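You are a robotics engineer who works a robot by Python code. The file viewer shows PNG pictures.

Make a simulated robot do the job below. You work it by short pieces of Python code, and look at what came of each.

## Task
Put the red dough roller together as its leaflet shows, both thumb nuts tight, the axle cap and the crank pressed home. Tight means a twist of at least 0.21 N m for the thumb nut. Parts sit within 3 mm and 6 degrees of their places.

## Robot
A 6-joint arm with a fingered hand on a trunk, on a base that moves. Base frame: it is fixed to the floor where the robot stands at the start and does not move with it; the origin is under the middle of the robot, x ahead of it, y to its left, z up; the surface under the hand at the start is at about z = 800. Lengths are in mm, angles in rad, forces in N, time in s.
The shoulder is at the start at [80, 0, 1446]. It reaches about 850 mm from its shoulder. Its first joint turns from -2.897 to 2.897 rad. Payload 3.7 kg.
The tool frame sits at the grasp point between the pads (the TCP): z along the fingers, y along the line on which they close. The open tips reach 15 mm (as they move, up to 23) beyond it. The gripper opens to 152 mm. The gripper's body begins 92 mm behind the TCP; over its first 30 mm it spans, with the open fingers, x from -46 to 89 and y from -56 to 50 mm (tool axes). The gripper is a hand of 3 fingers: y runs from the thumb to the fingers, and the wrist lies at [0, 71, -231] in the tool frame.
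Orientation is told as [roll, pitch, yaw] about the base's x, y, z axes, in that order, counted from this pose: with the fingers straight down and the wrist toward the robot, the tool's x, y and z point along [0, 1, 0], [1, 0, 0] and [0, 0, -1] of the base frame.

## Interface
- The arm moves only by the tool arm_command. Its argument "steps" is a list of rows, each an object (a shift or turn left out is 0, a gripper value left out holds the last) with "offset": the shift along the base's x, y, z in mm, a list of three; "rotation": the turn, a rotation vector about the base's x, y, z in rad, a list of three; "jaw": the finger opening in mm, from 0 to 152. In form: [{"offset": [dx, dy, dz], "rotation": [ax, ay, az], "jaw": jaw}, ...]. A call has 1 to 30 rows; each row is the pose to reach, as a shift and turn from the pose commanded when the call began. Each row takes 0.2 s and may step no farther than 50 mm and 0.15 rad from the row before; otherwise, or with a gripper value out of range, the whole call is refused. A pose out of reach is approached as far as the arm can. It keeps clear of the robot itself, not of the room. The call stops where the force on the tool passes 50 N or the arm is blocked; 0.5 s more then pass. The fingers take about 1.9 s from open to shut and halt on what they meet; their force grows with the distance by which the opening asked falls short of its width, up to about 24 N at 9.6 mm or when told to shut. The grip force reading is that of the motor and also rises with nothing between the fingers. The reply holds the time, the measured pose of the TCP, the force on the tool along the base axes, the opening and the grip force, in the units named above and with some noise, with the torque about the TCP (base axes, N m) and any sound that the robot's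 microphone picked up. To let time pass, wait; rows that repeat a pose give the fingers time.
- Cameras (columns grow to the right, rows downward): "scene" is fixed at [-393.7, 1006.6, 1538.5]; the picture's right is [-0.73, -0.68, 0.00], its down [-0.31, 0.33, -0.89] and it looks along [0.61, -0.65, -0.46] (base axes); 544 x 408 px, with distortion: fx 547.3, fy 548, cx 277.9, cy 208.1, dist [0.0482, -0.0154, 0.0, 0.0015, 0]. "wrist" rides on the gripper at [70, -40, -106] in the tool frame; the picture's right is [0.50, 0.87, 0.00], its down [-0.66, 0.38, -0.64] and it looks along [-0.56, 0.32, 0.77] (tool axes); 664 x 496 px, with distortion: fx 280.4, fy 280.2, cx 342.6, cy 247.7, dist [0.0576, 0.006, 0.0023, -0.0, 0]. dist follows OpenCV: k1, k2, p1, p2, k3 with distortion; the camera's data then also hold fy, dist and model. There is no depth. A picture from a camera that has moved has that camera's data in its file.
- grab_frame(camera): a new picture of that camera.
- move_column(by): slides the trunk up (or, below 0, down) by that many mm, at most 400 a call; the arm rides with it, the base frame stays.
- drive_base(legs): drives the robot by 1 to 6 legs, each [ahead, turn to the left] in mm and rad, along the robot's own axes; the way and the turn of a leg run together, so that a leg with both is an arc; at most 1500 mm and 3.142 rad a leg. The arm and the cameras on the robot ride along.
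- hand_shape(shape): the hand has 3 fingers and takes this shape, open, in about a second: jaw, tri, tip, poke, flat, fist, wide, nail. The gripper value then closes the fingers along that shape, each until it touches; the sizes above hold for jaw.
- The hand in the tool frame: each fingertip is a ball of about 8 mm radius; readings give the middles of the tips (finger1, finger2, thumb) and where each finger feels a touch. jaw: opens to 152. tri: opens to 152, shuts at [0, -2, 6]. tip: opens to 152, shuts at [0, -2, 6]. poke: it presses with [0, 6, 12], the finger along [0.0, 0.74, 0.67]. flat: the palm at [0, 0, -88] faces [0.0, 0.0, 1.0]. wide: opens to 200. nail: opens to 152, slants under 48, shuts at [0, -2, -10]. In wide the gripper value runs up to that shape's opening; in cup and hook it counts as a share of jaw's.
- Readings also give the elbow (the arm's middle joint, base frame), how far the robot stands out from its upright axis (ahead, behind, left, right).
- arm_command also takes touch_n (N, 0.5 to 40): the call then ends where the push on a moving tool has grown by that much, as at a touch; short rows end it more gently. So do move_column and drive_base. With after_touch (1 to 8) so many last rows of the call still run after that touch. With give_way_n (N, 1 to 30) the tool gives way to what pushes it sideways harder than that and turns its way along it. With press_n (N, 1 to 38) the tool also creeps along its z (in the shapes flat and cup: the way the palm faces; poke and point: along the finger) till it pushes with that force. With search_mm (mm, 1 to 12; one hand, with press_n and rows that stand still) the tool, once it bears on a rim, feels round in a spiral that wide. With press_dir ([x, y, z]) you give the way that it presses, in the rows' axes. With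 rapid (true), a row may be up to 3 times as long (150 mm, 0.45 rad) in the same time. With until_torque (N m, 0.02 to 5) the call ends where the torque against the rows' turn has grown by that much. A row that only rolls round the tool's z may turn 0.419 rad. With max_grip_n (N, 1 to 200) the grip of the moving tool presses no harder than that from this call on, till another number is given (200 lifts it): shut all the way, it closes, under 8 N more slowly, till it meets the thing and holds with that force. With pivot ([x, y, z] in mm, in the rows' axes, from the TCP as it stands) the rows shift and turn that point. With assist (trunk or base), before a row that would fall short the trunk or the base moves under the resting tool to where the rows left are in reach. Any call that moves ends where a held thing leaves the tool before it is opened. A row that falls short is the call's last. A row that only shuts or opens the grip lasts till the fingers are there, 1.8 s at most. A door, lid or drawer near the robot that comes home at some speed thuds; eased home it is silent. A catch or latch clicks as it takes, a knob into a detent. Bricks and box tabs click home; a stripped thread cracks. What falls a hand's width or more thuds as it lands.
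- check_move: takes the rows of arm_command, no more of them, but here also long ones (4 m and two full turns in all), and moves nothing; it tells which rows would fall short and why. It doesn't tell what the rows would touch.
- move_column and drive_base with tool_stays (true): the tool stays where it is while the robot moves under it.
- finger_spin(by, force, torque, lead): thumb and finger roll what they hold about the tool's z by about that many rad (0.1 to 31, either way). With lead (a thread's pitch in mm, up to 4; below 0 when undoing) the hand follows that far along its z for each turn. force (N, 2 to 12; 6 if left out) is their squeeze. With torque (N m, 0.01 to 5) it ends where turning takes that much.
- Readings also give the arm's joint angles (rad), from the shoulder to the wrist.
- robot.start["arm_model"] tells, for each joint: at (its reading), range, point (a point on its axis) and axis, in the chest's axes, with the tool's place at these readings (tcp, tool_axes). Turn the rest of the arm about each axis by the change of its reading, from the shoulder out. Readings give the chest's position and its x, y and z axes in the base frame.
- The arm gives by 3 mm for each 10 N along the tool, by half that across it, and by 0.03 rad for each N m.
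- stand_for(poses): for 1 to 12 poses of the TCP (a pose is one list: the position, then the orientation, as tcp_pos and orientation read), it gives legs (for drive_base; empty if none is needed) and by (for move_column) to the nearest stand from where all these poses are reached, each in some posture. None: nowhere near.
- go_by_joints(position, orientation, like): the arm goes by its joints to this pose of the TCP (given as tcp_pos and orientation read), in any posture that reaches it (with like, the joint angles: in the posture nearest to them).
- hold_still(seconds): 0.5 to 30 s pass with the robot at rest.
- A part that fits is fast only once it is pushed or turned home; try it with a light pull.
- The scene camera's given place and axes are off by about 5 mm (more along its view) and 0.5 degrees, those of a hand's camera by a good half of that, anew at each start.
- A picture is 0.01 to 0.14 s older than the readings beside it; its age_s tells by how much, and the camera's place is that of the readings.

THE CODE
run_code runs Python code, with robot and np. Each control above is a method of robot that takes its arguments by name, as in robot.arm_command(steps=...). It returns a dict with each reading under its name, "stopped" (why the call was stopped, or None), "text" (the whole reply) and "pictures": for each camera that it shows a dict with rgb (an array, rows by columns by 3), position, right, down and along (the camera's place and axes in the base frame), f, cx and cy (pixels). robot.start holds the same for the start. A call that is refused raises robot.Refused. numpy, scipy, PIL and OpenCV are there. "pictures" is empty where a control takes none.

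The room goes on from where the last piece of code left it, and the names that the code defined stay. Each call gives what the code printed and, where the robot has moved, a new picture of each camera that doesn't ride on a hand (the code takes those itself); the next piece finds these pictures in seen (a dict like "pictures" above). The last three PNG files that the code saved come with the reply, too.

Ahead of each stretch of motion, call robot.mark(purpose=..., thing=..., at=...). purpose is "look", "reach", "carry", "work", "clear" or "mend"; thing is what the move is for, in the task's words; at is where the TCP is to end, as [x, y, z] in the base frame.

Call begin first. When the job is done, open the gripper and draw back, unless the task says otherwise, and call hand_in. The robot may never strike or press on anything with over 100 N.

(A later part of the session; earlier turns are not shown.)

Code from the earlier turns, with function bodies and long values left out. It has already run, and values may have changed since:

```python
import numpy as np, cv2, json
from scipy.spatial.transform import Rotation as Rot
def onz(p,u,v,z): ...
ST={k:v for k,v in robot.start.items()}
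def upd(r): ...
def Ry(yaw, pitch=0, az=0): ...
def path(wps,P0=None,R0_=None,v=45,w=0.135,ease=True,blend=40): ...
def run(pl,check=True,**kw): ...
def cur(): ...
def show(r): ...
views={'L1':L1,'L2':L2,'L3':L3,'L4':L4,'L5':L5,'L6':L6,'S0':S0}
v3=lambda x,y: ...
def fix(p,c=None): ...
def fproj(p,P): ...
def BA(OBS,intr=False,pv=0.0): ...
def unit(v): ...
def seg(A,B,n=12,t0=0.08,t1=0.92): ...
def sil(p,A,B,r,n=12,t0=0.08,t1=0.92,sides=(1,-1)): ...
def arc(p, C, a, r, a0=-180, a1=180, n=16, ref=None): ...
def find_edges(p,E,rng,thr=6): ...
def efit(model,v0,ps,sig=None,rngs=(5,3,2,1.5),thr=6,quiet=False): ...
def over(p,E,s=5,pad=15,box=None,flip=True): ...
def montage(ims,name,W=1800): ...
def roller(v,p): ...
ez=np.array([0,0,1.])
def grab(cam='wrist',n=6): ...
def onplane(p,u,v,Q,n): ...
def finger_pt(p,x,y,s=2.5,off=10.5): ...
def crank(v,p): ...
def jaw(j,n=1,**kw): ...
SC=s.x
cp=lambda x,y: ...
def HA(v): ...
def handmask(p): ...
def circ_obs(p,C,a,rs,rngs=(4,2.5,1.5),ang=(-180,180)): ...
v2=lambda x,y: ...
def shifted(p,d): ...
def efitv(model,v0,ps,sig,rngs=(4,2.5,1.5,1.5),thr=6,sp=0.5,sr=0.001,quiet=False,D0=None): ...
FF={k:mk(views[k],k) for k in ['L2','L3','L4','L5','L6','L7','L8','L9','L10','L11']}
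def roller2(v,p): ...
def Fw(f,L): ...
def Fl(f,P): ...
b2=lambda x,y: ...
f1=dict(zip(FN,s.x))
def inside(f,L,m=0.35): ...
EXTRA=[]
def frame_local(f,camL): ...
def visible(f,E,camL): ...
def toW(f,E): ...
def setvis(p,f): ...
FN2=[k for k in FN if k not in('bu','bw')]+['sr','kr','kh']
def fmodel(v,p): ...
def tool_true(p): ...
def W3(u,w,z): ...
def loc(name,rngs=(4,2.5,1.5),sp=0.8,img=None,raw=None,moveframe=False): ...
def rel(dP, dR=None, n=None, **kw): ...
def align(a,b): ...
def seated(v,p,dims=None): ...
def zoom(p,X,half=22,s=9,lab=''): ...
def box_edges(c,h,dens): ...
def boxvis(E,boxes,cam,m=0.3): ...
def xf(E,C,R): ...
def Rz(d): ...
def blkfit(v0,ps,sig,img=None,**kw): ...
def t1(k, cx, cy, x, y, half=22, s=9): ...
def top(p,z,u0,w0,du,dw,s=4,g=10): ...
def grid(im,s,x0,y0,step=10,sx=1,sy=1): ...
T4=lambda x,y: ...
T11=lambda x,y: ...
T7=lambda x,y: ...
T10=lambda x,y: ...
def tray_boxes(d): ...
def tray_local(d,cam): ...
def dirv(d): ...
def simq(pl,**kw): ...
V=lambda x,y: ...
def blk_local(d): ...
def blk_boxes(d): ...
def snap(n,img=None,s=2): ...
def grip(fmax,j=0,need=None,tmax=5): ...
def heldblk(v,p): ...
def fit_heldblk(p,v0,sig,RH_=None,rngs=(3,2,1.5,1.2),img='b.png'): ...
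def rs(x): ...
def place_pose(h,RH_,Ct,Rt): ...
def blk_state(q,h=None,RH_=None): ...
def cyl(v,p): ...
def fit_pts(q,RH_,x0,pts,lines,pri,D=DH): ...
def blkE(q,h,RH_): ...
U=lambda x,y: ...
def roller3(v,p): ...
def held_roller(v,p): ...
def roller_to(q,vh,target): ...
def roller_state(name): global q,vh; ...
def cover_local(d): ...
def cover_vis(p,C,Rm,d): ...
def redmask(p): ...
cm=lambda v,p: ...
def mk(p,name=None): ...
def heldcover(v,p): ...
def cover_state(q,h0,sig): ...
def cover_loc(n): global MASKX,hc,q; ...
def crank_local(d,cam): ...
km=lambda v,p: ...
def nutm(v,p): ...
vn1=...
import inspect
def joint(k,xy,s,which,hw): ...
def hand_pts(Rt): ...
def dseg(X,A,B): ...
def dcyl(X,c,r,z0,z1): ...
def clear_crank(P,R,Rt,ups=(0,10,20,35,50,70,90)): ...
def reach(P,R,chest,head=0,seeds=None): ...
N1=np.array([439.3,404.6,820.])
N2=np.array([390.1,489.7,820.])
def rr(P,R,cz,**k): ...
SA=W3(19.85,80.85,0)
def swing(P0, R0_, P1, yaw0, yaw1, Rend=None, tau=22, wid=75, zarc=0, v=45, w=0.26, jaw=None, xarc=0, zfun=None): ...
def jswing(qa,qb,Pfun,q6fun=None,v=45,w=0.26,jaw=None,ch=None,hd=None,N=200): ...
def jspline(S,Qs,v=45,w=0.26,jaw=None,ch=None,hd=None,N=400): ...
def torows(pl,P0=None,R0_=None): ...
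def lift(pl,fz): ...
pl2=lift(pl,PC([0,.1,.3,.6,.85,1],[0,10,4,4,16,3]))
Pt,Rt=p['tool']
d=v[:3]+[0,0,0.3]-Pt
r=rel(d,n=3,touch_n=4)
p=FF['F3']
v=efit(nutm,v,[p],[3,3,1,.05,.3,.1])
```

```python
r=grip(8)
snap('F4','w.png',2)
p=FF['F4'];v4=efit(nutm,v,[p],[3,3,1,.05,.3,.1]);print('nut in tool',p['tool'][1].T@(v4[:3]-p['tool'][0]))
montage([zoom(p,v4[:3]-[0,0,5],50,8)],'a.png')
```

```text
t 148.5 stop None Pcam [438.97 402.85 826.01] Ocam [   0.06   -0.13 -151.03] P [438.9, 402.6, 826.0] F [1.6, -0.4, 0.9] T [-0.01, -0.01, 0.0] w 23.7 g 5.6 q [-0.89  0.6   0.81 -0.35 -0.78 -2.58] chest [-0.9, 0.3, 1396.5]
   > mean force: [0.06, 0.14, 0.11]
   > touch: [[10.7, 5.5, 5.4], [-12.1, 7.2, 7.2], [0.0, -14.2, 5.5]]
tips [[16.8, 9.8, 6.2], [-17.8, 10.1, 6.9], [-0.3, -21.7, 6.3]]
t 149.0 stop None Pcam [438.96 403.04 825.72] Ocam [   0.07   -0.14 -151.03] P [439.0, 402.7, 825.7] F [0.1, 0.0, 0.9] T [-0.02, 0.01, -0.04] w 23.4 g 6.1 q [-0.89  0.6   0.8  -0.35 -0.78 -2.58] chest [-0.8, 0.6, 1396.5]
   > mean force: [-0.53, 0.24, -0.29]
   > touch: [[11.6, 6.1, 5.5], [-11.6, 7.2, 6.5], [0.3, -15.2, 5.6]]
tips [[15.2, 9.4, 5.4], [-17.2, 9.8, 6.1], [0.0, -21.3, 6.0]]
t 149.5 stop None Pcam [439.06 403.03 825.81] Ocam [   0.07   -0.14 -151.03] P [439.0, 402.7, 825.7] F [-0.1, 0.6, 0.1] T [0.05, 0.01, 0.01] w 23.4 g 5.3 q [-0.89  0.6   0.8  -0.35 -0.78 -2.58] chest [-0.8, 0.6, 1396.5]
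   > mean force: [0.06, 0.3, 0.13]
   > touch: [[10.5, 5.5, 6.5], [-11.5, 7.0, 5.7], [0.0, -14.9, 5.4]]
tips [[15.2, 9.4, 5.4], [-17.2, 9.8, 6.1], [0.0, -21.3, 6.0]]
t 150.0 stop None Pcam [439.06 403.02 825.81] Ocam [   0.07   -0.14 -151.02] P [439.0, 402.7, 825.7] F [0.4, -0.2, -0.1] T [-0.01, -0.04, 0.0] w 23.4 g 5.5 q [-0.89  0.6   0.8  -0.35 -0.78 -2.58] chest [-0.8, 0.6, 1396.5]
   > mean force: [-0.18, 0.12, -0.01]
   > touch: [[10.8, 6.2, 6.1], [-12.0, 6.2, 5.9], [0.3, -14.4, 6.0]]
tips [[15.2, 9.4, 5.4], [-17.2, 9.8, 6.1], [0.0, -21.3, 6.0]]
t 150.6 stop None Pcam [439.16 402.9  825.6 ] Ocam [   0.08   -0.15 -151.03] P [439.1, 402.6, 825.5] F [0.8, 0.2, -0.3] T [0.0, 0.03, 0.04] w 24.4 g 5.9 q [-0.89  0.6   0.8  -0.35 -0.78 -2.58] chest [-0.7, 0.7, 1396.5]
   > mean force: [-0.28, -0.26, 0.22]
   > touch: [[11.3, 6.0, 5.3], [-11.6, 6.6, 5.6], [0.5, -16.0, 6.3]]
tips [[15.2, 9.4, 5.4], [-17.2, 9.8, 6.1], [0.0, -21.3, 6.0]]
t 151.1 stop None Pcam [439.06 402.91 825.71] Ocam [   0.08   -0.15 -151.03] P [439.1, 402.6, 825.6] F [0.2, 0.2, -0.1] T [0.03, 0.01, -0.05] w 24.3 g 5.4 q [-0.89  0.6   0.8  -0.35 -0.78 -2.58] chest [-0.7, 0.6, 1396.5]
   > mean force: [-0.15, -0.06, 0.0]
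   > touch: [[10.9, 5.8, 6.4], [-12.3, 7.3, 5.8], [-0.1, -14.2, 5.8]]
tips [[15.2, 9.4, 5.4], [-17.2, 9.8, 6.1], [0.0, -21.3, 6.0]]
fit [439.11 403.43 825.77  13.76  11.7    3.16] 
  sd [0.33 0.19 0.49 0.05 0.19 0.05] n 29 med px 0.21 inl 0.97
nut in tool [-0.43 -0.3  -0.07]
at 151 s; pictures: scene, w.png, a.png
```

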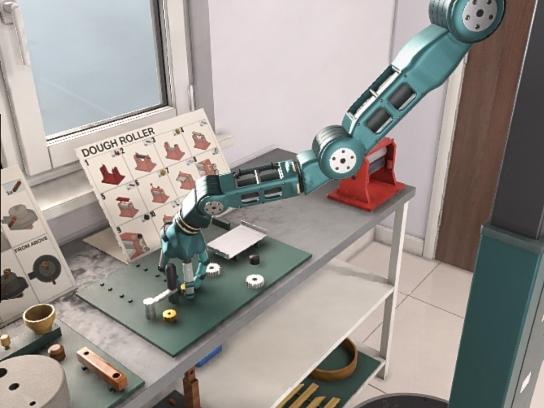

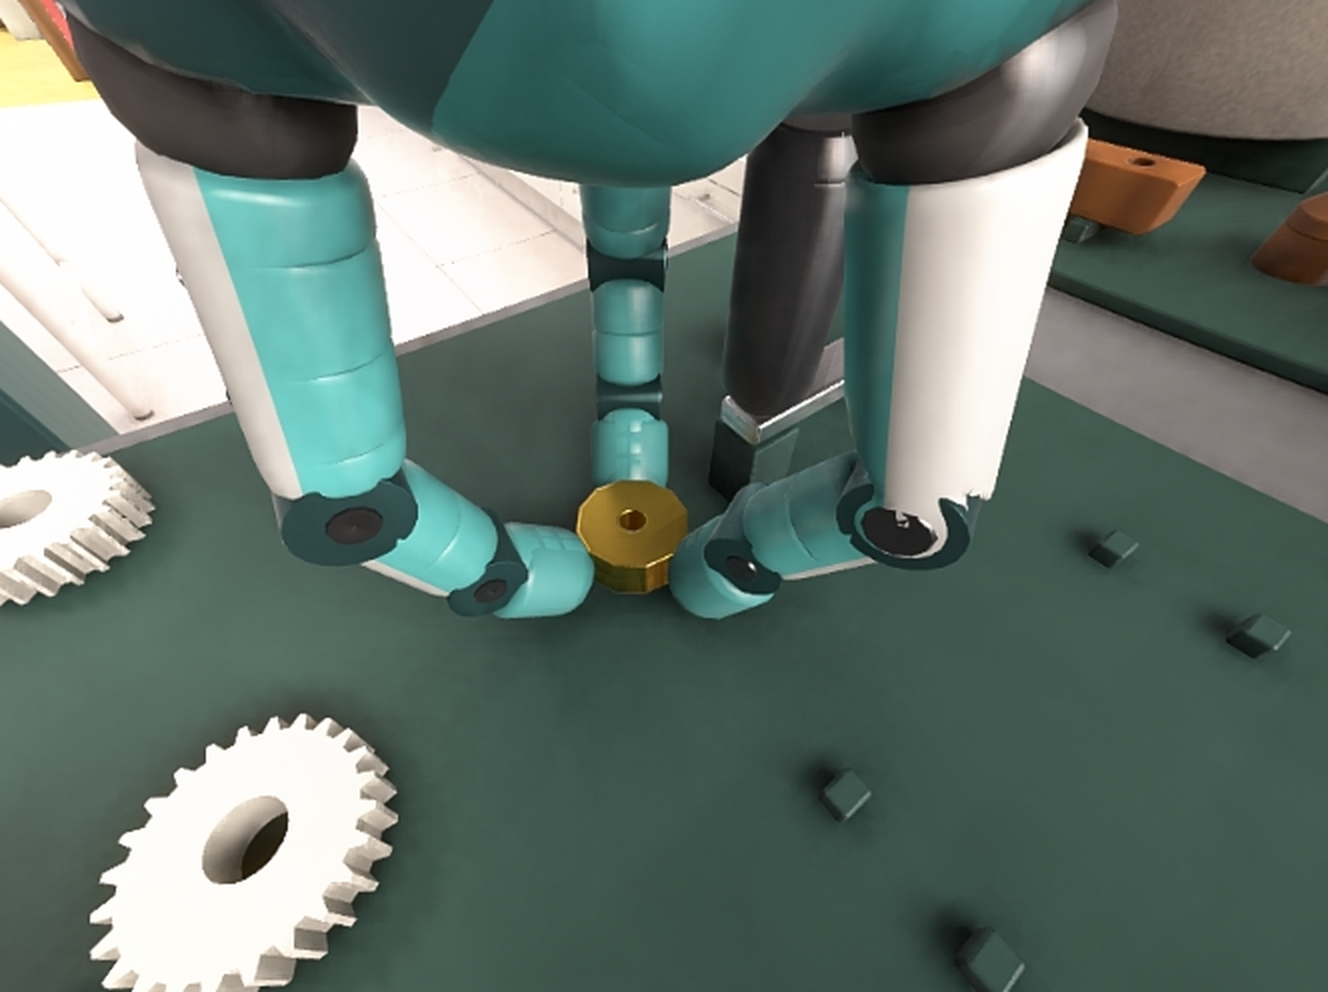

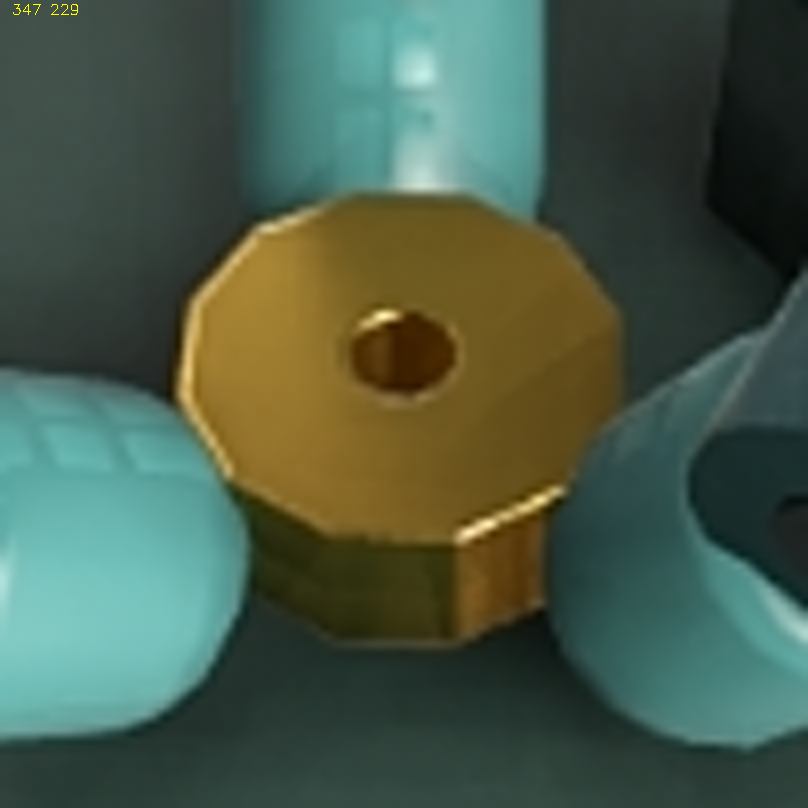

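```python
def grip(fmax,j=0,need=None,tmax=5):
    r=jaw(j,max_grip_n=fmax)
    need=need or 0.58*min(fmax,24)
    for i in range(tmax):
        if ST['grip_force']>=need: break
        r=robot.hold_still(seconds=0.5);show(r)
    return r
P0,R0_=cur()
pl=path([(P0+[0,-1,45],R0_),([440,330,925],Ry(198)),([455,-60,1008],Ry(143)),(SA+[0,0,1004],Ry(124))])
print(len(pl));o=simq(pl)
robot.mark(purpose='carry',thing='first thumb nut',at=[464.6,-221.7,982])
r=run(pl)
snap('F5','w.png',2)
```

```text
17
max err 0.0 qmin [-0.89  0.18  0.95 -0.39 -1.75 -2.75] qmax [ 0.44  0.57  2.15 -0.3  -0.89 -2.64] elbow zmin [ 172.   25. 1067.]
t 155.0 stop None Pcam [ 465.42 -220.91 1004.2 ] Ocam [  0.07  -0.13 123.83] P [465.9, -222.2, 1004.6] F [-0.6, 0.1, -0.9] T [0.01, -0.02, -0.03] w 23.8 g 8.4 q [ 0.44  0.38  1.89 -0.34 -1.64 -2.74] chest [-0.6, 0.3, 1396.5]
   > touch: [[10.9, 6.3, 5.8], [-11.5, 7.1, 5.7], [0.0, -15.0, 6.2]]
at 155 s; pictures: scene, w.png
```

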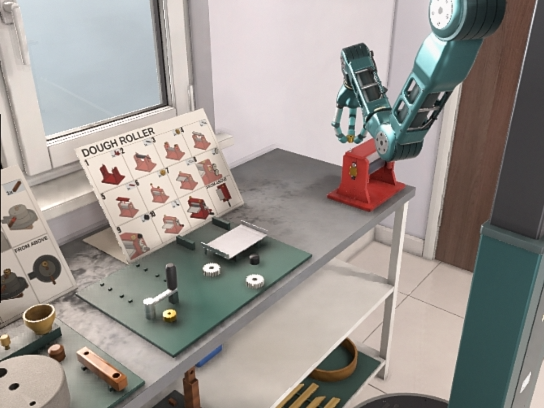

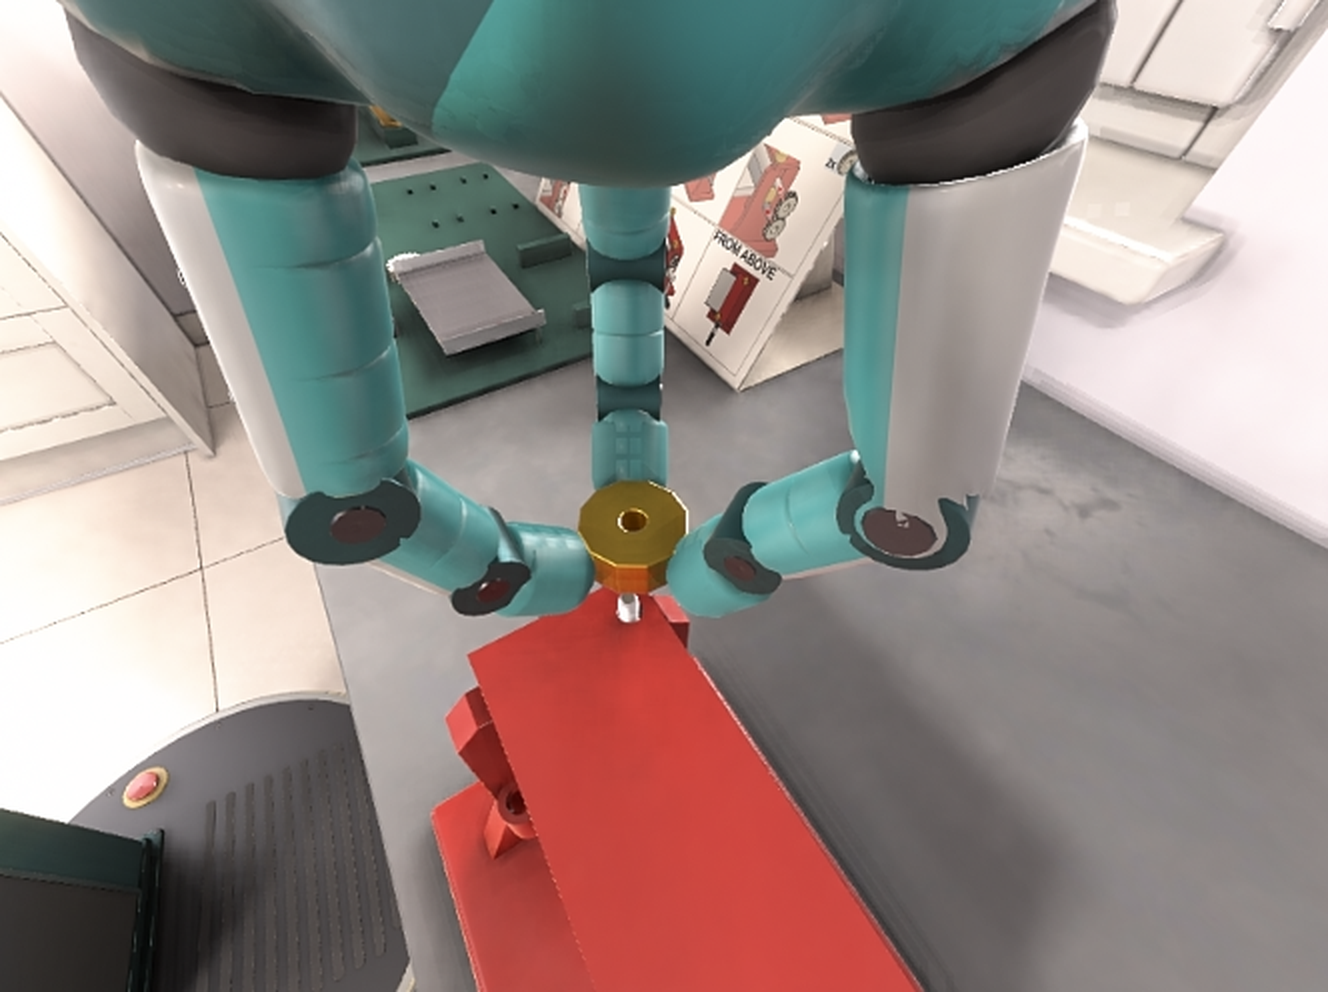

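```python
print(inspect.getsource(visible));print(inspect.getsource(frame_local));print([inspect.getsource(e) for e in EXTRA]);print(FN2)
montage([zoom(FF['F5'],SA+[0,0,972],40,12)],'a.png')
```

```text
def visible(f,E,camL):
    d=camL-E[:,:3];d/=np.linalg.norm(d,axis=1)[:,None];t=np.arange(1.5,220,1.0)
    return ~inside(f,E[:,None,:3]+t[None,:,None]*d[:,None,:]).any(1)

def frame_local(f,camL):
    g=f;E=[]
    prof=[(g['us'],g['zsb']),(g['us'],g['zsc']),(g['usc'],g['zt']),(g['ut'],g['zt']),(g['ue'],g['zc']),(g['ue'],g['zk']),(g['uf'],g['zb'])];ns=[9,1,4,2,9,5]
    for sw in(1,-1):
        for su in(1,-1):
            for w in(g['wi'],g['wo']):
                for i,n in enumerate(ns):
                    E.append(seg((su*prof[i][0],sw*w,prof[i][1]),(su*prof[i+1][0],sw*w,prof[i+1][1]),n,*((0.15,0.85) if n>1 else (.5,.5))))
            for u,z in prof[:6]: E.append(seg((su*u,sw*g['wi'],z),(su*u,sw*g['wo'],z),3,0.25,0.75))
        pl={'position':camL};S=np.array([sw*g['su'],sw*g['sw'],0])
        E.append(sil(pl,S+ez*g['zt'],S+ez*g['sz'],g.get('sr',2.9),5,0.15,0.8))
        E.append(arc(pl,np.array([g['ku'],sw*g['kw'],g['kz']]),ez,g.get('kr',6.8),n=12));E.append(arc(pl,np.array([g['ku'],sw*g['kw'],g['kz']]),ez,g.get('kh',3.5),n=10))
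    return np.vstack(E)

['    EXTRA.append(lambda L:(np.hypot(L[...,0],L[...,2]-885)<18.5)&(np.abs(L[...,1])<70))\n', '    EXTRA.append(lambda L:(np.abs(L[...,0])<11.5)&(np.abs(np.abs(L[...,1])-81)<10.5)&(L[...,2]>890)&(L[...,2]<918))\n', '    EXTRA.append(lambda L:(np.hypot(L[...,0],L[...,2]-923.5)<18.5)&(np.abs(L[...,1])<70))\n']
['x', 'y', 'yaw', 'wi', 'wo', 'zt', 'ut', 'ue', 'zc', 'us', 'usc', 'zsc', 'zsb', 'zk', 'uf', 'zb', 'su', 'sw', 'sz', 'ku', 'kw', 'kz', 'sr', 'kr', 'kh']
at 155 s; pictures: a.png
```

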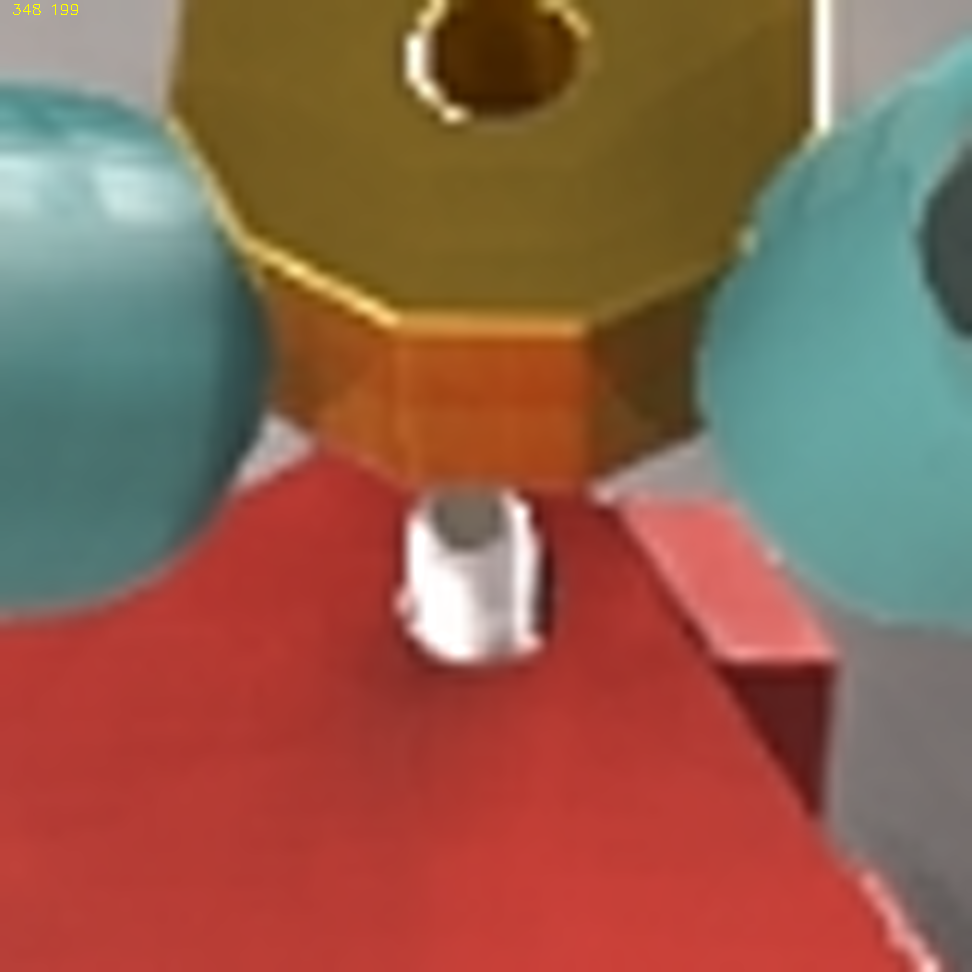

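```python
EXTRA.append(lambda L:(np.abs(L[...,0])<28.5)&(np.abs(L[...,1])<93)&(L[...,2]>950)&(L[...,2]<960))
def cover_local(c):
    du,dw,a,hu,hw,zt=c
    E=np.vstack([seg((s*hu,-hw,zt),(s*hu,hw,zt),24,.03,.97) for s in(1,-1)]+[seg((-hu,s*hw,zt),(hu,s*hw,zt),10) for s in(1,-1)])
    return xf(E,np.array([du,dw,0]),Rz(a))
fv=np.array([f1[k] for k in FN2])
def fullm(c,p): return np.vstack([p['E0'],toW(f1,cover_local(c))])
ps=[]
for k in ['E7','F0','F5']:
    p=mk(views[k],k)
    if k=='F5':
        m=np.zeros(p['mask'].shape,np.uint8);cv2.circle(m,tuple(int(x) for x in fproj(p,p['tool'][0]+[0,0,-5])[0]),36,1,-1);p['mask']=p['mask']|m
    setvis(p,f1);p['E0']=fmodel(fv,p);ps.append(p)
cv_,pp=efitv(fullm,[0,0,0,27.7,92.2,959.4],ps,[1,1,.5,.3,.3,.4],sp=0.8,thr=4)
montage([over(q,fullm(cv_,q),s=3) for q in pp[1:]],'a.png')
q=pp[2];q['tool']=tool_true(q);FF['F5']=q
o=t1('F5',348,199,468,520,40,12)
for z in (966,967,968,969): print(z,Fl(f1,onz(q,o[1],o[2],z)))
print(q['tool'][0],Fl(f1,q['tool'][0]))
```

```text
fit [  0.31   0.04  -0.2   27.98  92.78 959.25] 
  sd [0.07 0.08 0.04 0.04 0.09 0.13] n 316 med px 0.22 inl 0.91 
  views [[-1.3, -0.3, -0.3], [-0.6, 0.8, 0.5], [0.9, -0.9, -0.0]]
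966 [[ 20.19  81.7  966.  ]]
967 [[ 19.93  81.19 967.  ]]
968 [[ 19.66  80.67 968.  ]]
969 [[ 19.4   80.16 969.  ]]
[ 466.16 -221.81 1004.11] [[  21.42   80.65 1004.11]]
at 155 s; pictures: a.png
```

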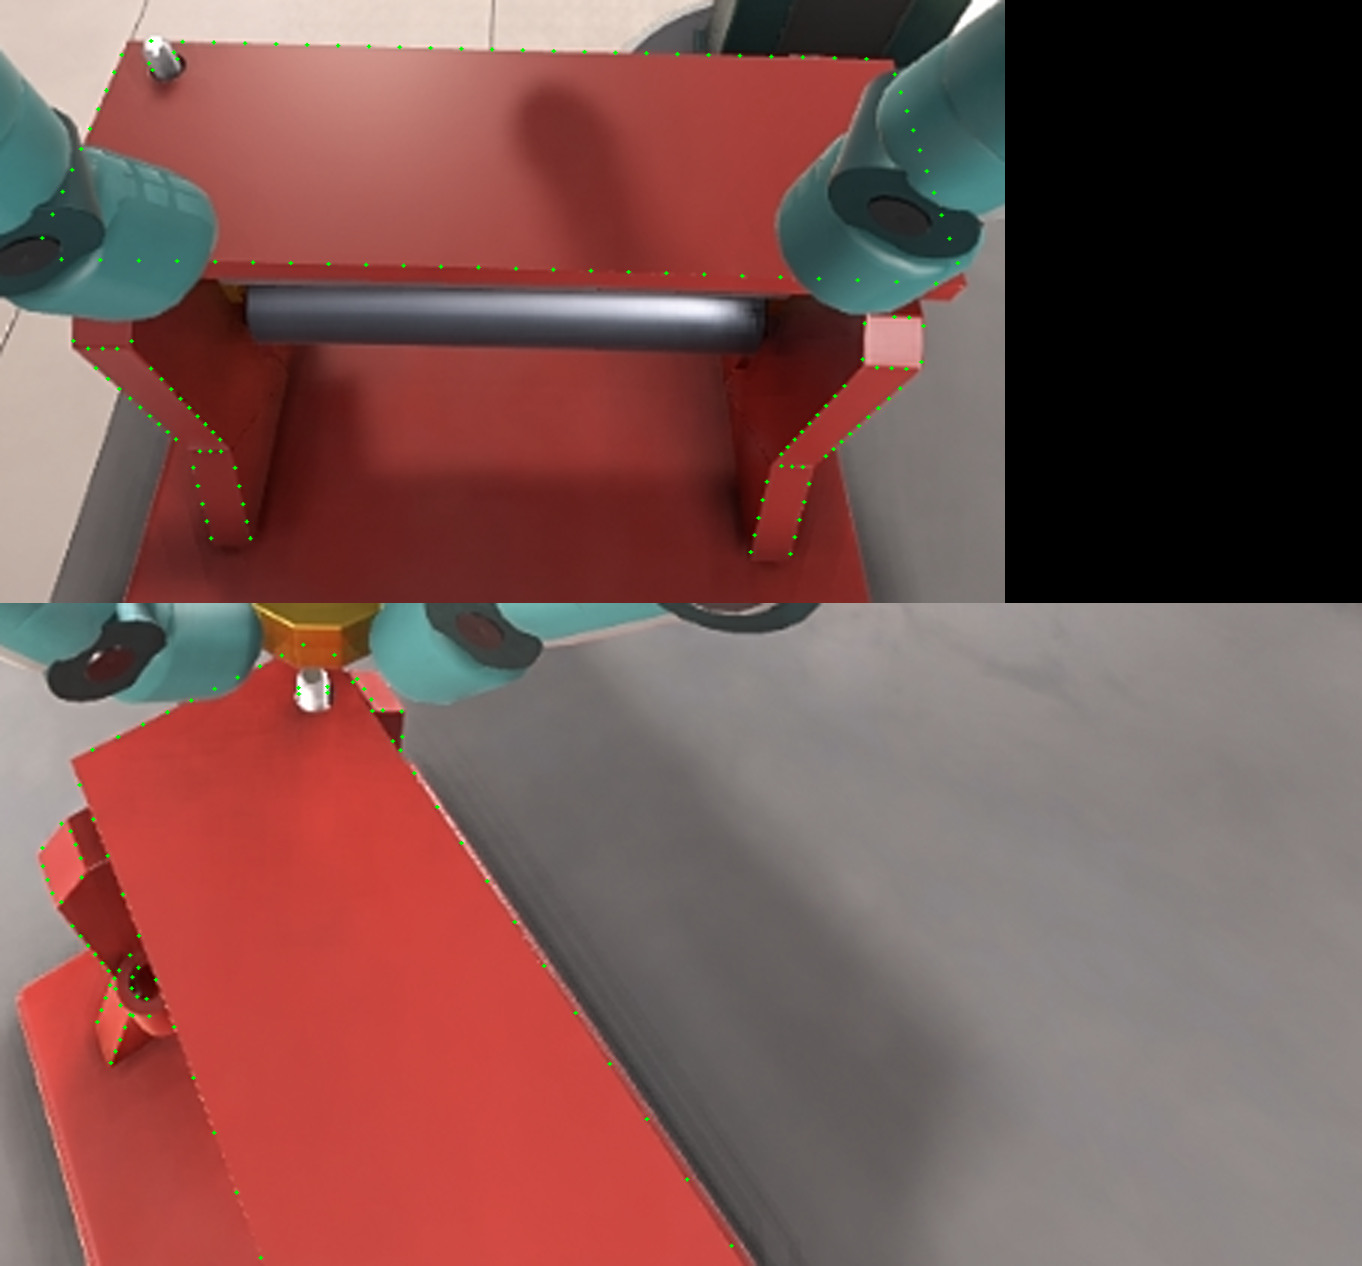

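```python
def nutm2(v,p):
    C=np.array(v[:3]);a=Rot.from_rotvec(np.radians([v[3],v[4],0])).apply(ez);ph=np.radians(v[5]);Rr=v[6];E=[]
    e1=unit(np.cross([0,1.,0],a));e2=np.cross(a,e1);V=[C+Rr*(np.cos(ph+k*np.pi/6)*e1+np.sin(ph+k*np.pi/6)*e2) for k in range(13)]
    for k in range(12):
        E.append(seg(V[k],V[k+1],3,.25,.75))
        if k in p['near']: E.append(seg(V[k]-a*v[7],V[k+1]-a*v[7],3,.25,.75))
    E.append(arc(p,C,a,v[8],n=12));return np.vstack(E)
def fitnut(p,C0,tilt=(0,0),st=2,sz=1,img=None):
    p=dict(p);p['mask']=handmask(p);v=efit(nutm,np.r_[C0,vn1[3:]],[p],[3,3,sz,.05,.3,.1],quiet=True);best=None
    az=np.degrees(np.arctan2(*(p['position']-v[:3])[1::-1]))
    for ph in (0,7.5,15,22.5):
        p['near']=[k for k in range(12) if np.cos(np.radians(ph+30*k+15-az))>0.5]
        x=efit(nutm2,np.r_[v[:3],tilt,ph,14.05,11.6,3.17],[p],[2,2,sz,st,st,8,.03,.15,.08],rngs=(2,1.5,1.5),quiet=True)
        E=nutm2(x,p);uv,n,ok=find_edges(p,E,1.5,6);d=np.abs(((uv-fproj(p,E[:,:3]))*n).sum(1))[ok];c=np.mean(np.minimum(d,.6))
        if best is None or c<best[0]: best=(c,x,E)
    print('nut',best[1],'res %.2f'%best[0])
    if img: montage([over(p,best[2],s=10,pad=14)],img)
    return best[1]
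def loc(name,rngs=(4,2.5,1.5),sp=0.8,img=None,raw=None,hold=36,mask=None):
    views[name]=raw if raw is not None else grab();p=mk(views[name],name)
    if hold:
        m=np.zeros(p['mask'].shape,np.uint8);cv2.circle(m,tuple(int(x) for x in fproj(p,p['tool'][0]+p['tool'][1][:,2]*5)[0]),hold,1,-1);p['mask']=p['mask']|m
    if mask is not None: p['mask']=p['mask']|mask(p)
    setvis(p,f1);p['E0']=fmodel(fv,p);E=fullm(cv_,p)
    _,pp=efitv(lambda x,q:E,[0],[p],[1],rngs=rngs,thr=4,sp=sp,sr=0.0012,quiet=True);q=pp[0];q['tool']=tool_true(q)
    uv,n,ok=find_edges(q,E,1.5,4);d=np.abs(((uv-fproj(q,E[:,:3]))*n).sum(1))[ok]
    print('loc',name,'shift',q['position']-p['position'],'n',ok.sum(),'med %.2f'%np.median(d),'tool in frame',Fl(f1,q['tool'][0])[0])
    FF[name]=q;q['E']=E
    if img: montage([over(q,E,s=3)],img)
    return q
x4=fitnut(FF['F4'],v4[:3],st=.2)
x5=fitnut(q,q['tool'][0],img='b.png');print(q['tool'][1].T@(x5[:3]-q['tool'][0]),Fl(f1,x5[:3]))
```

```text
nut [439.69 403.09 826.54  -0.05   0.12  12.34  14.06  11.61   3.12] res 0.24
nut [ 467.11 -221.05 1002.57    0.98    1.42   16.99   14.04   11.68    3.16] res 0.24
[-1.22  0.1   1.54] [[  22.42   81.34 1002.57]]
at 155 s; pictures: b.png
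```

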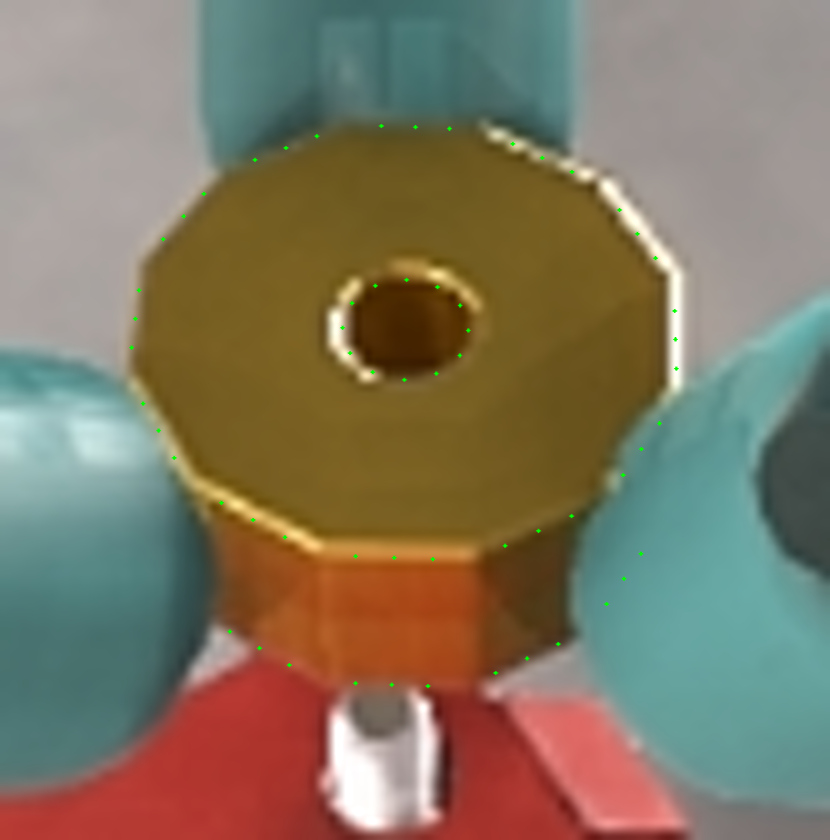

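```python
hn=np.array([-.45,-.55,0.1])
Pt,Rt=q['tool'];d=SA+[0,0,988.8]-(Pt+Rt@hn);print(d)
r=rel(d,n=2,touch_n=2.5)
q=loc('F6');Pt,Rt=q['tool'];print('nut-stud',Pt+Rt@hn-SA)
montage([zoom(q,SA+[0,0,975],50,9)],'a.png')
```

```text
[ -2.26   0.29 -15.21]
t 156.1 stop None Pcam [ 461.78 -222.18  989.7 ] Ocam [  0.13   0.05 123.94] P [463.3, -220.9, 988.7] F [0.3, -0.3, -1.0] T [-0.01, 0.01, -0.01] w 23.7 g 8.1 q [ 0.44  0.35  1.87 -0.34 -1.6  -2.73] chest [-0.7, 0.1, 1396.5]
   > touch: [[11.3, 6.1, 6.3], [-10.4, 7.3, 6.1], [0.1, -15.2, 5.2]]
loc F6 shift [1.25 0.19 0.06] n 66 med 0.22 tool in frame [ 18.26  80.68 989.74]
nut-stud [ -0.9   -0.49 989.64]
at 156 s; pictures: scene, a.png
```

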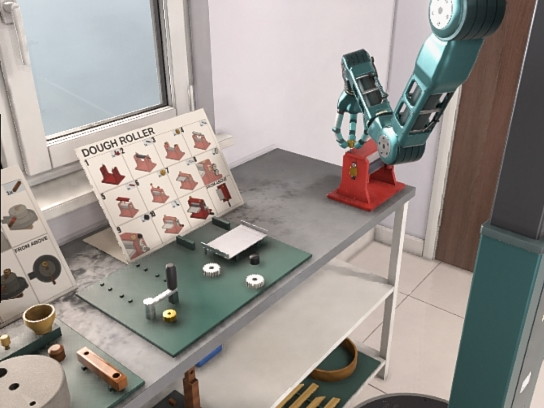

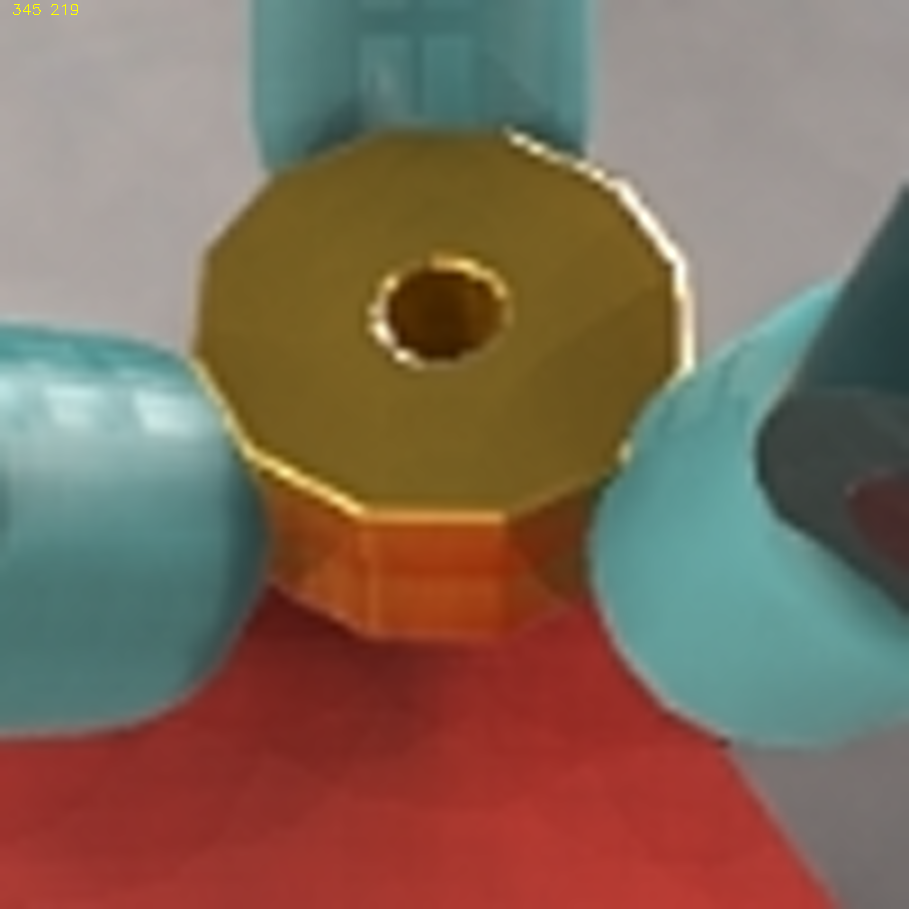

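```python
rows=[{'offset':[.8,.4,-2]},{'offset':[.8,.4,-4]},{'offset':[.8,.4,-6]},{'offset':[.8,.4,-8]},{'offset':[.8,.4,-10]},{'offset':[.8,.4,-12]}]
r=robot.arm_command(steps=rows,touch_n=2.5);show(r)
q=loc('F7');Pt,Rt=q['tool'];print('nut-stud',Pt+Rt@hn-SA)
x=fitnut(q,Pt,img='b.png',sz=.5)
montage([zoom(FF['F6'],SA+[0,0,975],50,8),zoom(q,SA+[0,0,975],50,8)],'a.png')
```

```text
t 158.0 stop stopped in row 6: the force on the tool changed by as much as was asked; the commanded pose now lies on the row's line, as far along as the tool got Pcam [ 463.4  -220.09  978.7 ] Ocam [  0.22   0.05 123.9 ] P [463.0, -220.5, 978.7] F [0.2, 1.1, -0.2] T [0.03, 0.0, -0.02] w 24.4 g 8.5 q [ 0.44  0.34  1.85 -0.34 -1.56 -2.71] chest [-0.9, 0.5, 1396.5]
   > touch: [[10.6, 5.5, 5.7], [-11.3, 6.6, 6.2], [-0.1, -14.9, 6.1]]
   > stopped in row 6: the force on the tool changed by as much as was asked; the commanded pose now lies on the row's line, as far along as the tool got
loc F7 shift [ 0.67 -0.89  0.75] n 60 med 0.14 tool in frame [ 19.34  81.56 979.38]
nut-stud [  0.12   0.46 979.28]
nut [ 464.73 -221.19  979.05    0.23    1.22   17.5    14.04   11.71    3.17] res 0.24
at 158 s; pictures: scene, b.png, a.png
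```

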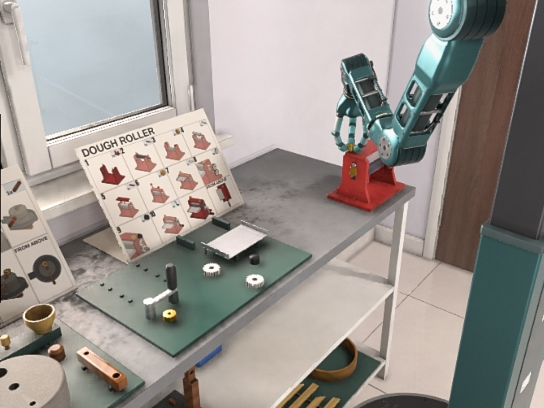

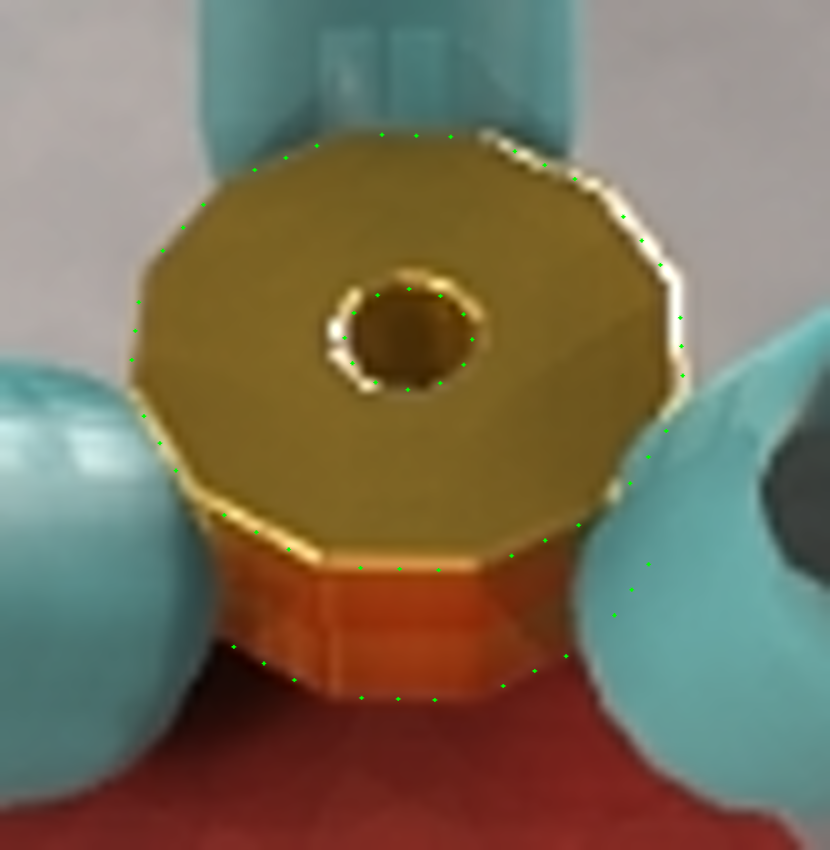

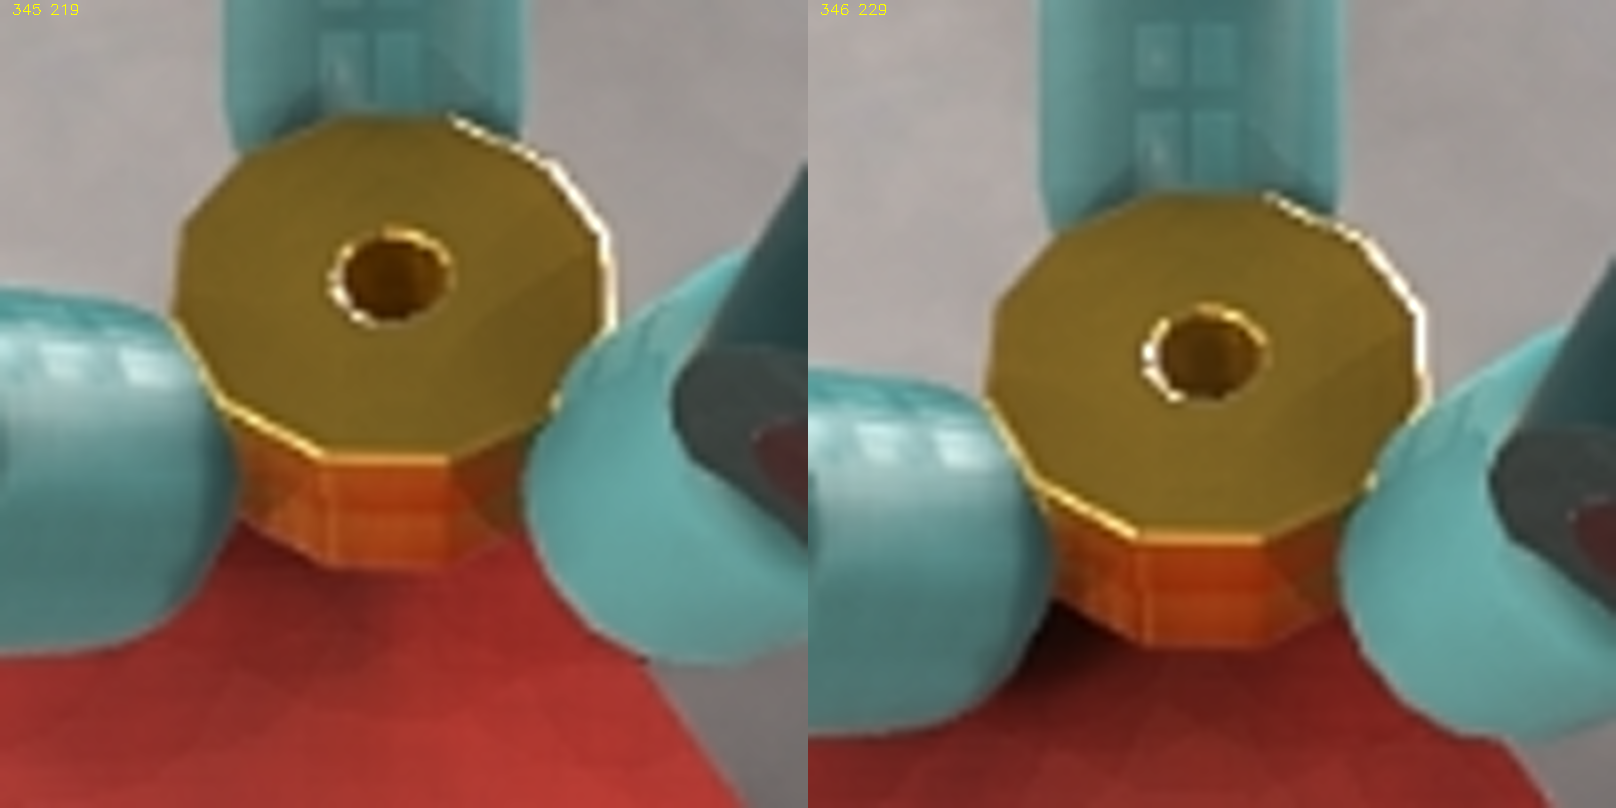

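```python
S2=grab('scene',10);FF['S2']=fix(S2,SC);views['S2']=S2
montage([zoom(FF['S2'],SA+[0,0,968],20,14),zoom(FF['S1'],SA+[0,0,968],20,14),zoom(FF['S2'],N1,20,14),zoom(FF['S1'],N1,20,14),zoom(FF['S2'],N2,20,14)],'a.png')
montage([zoom(FF[k],N2,22,12,k) for k in ['L3','L4','L5','L6','D1','D2','E1','E2','C1']],'b.png')
```

```text
at 158 s; pictures: a.png, b.png
```

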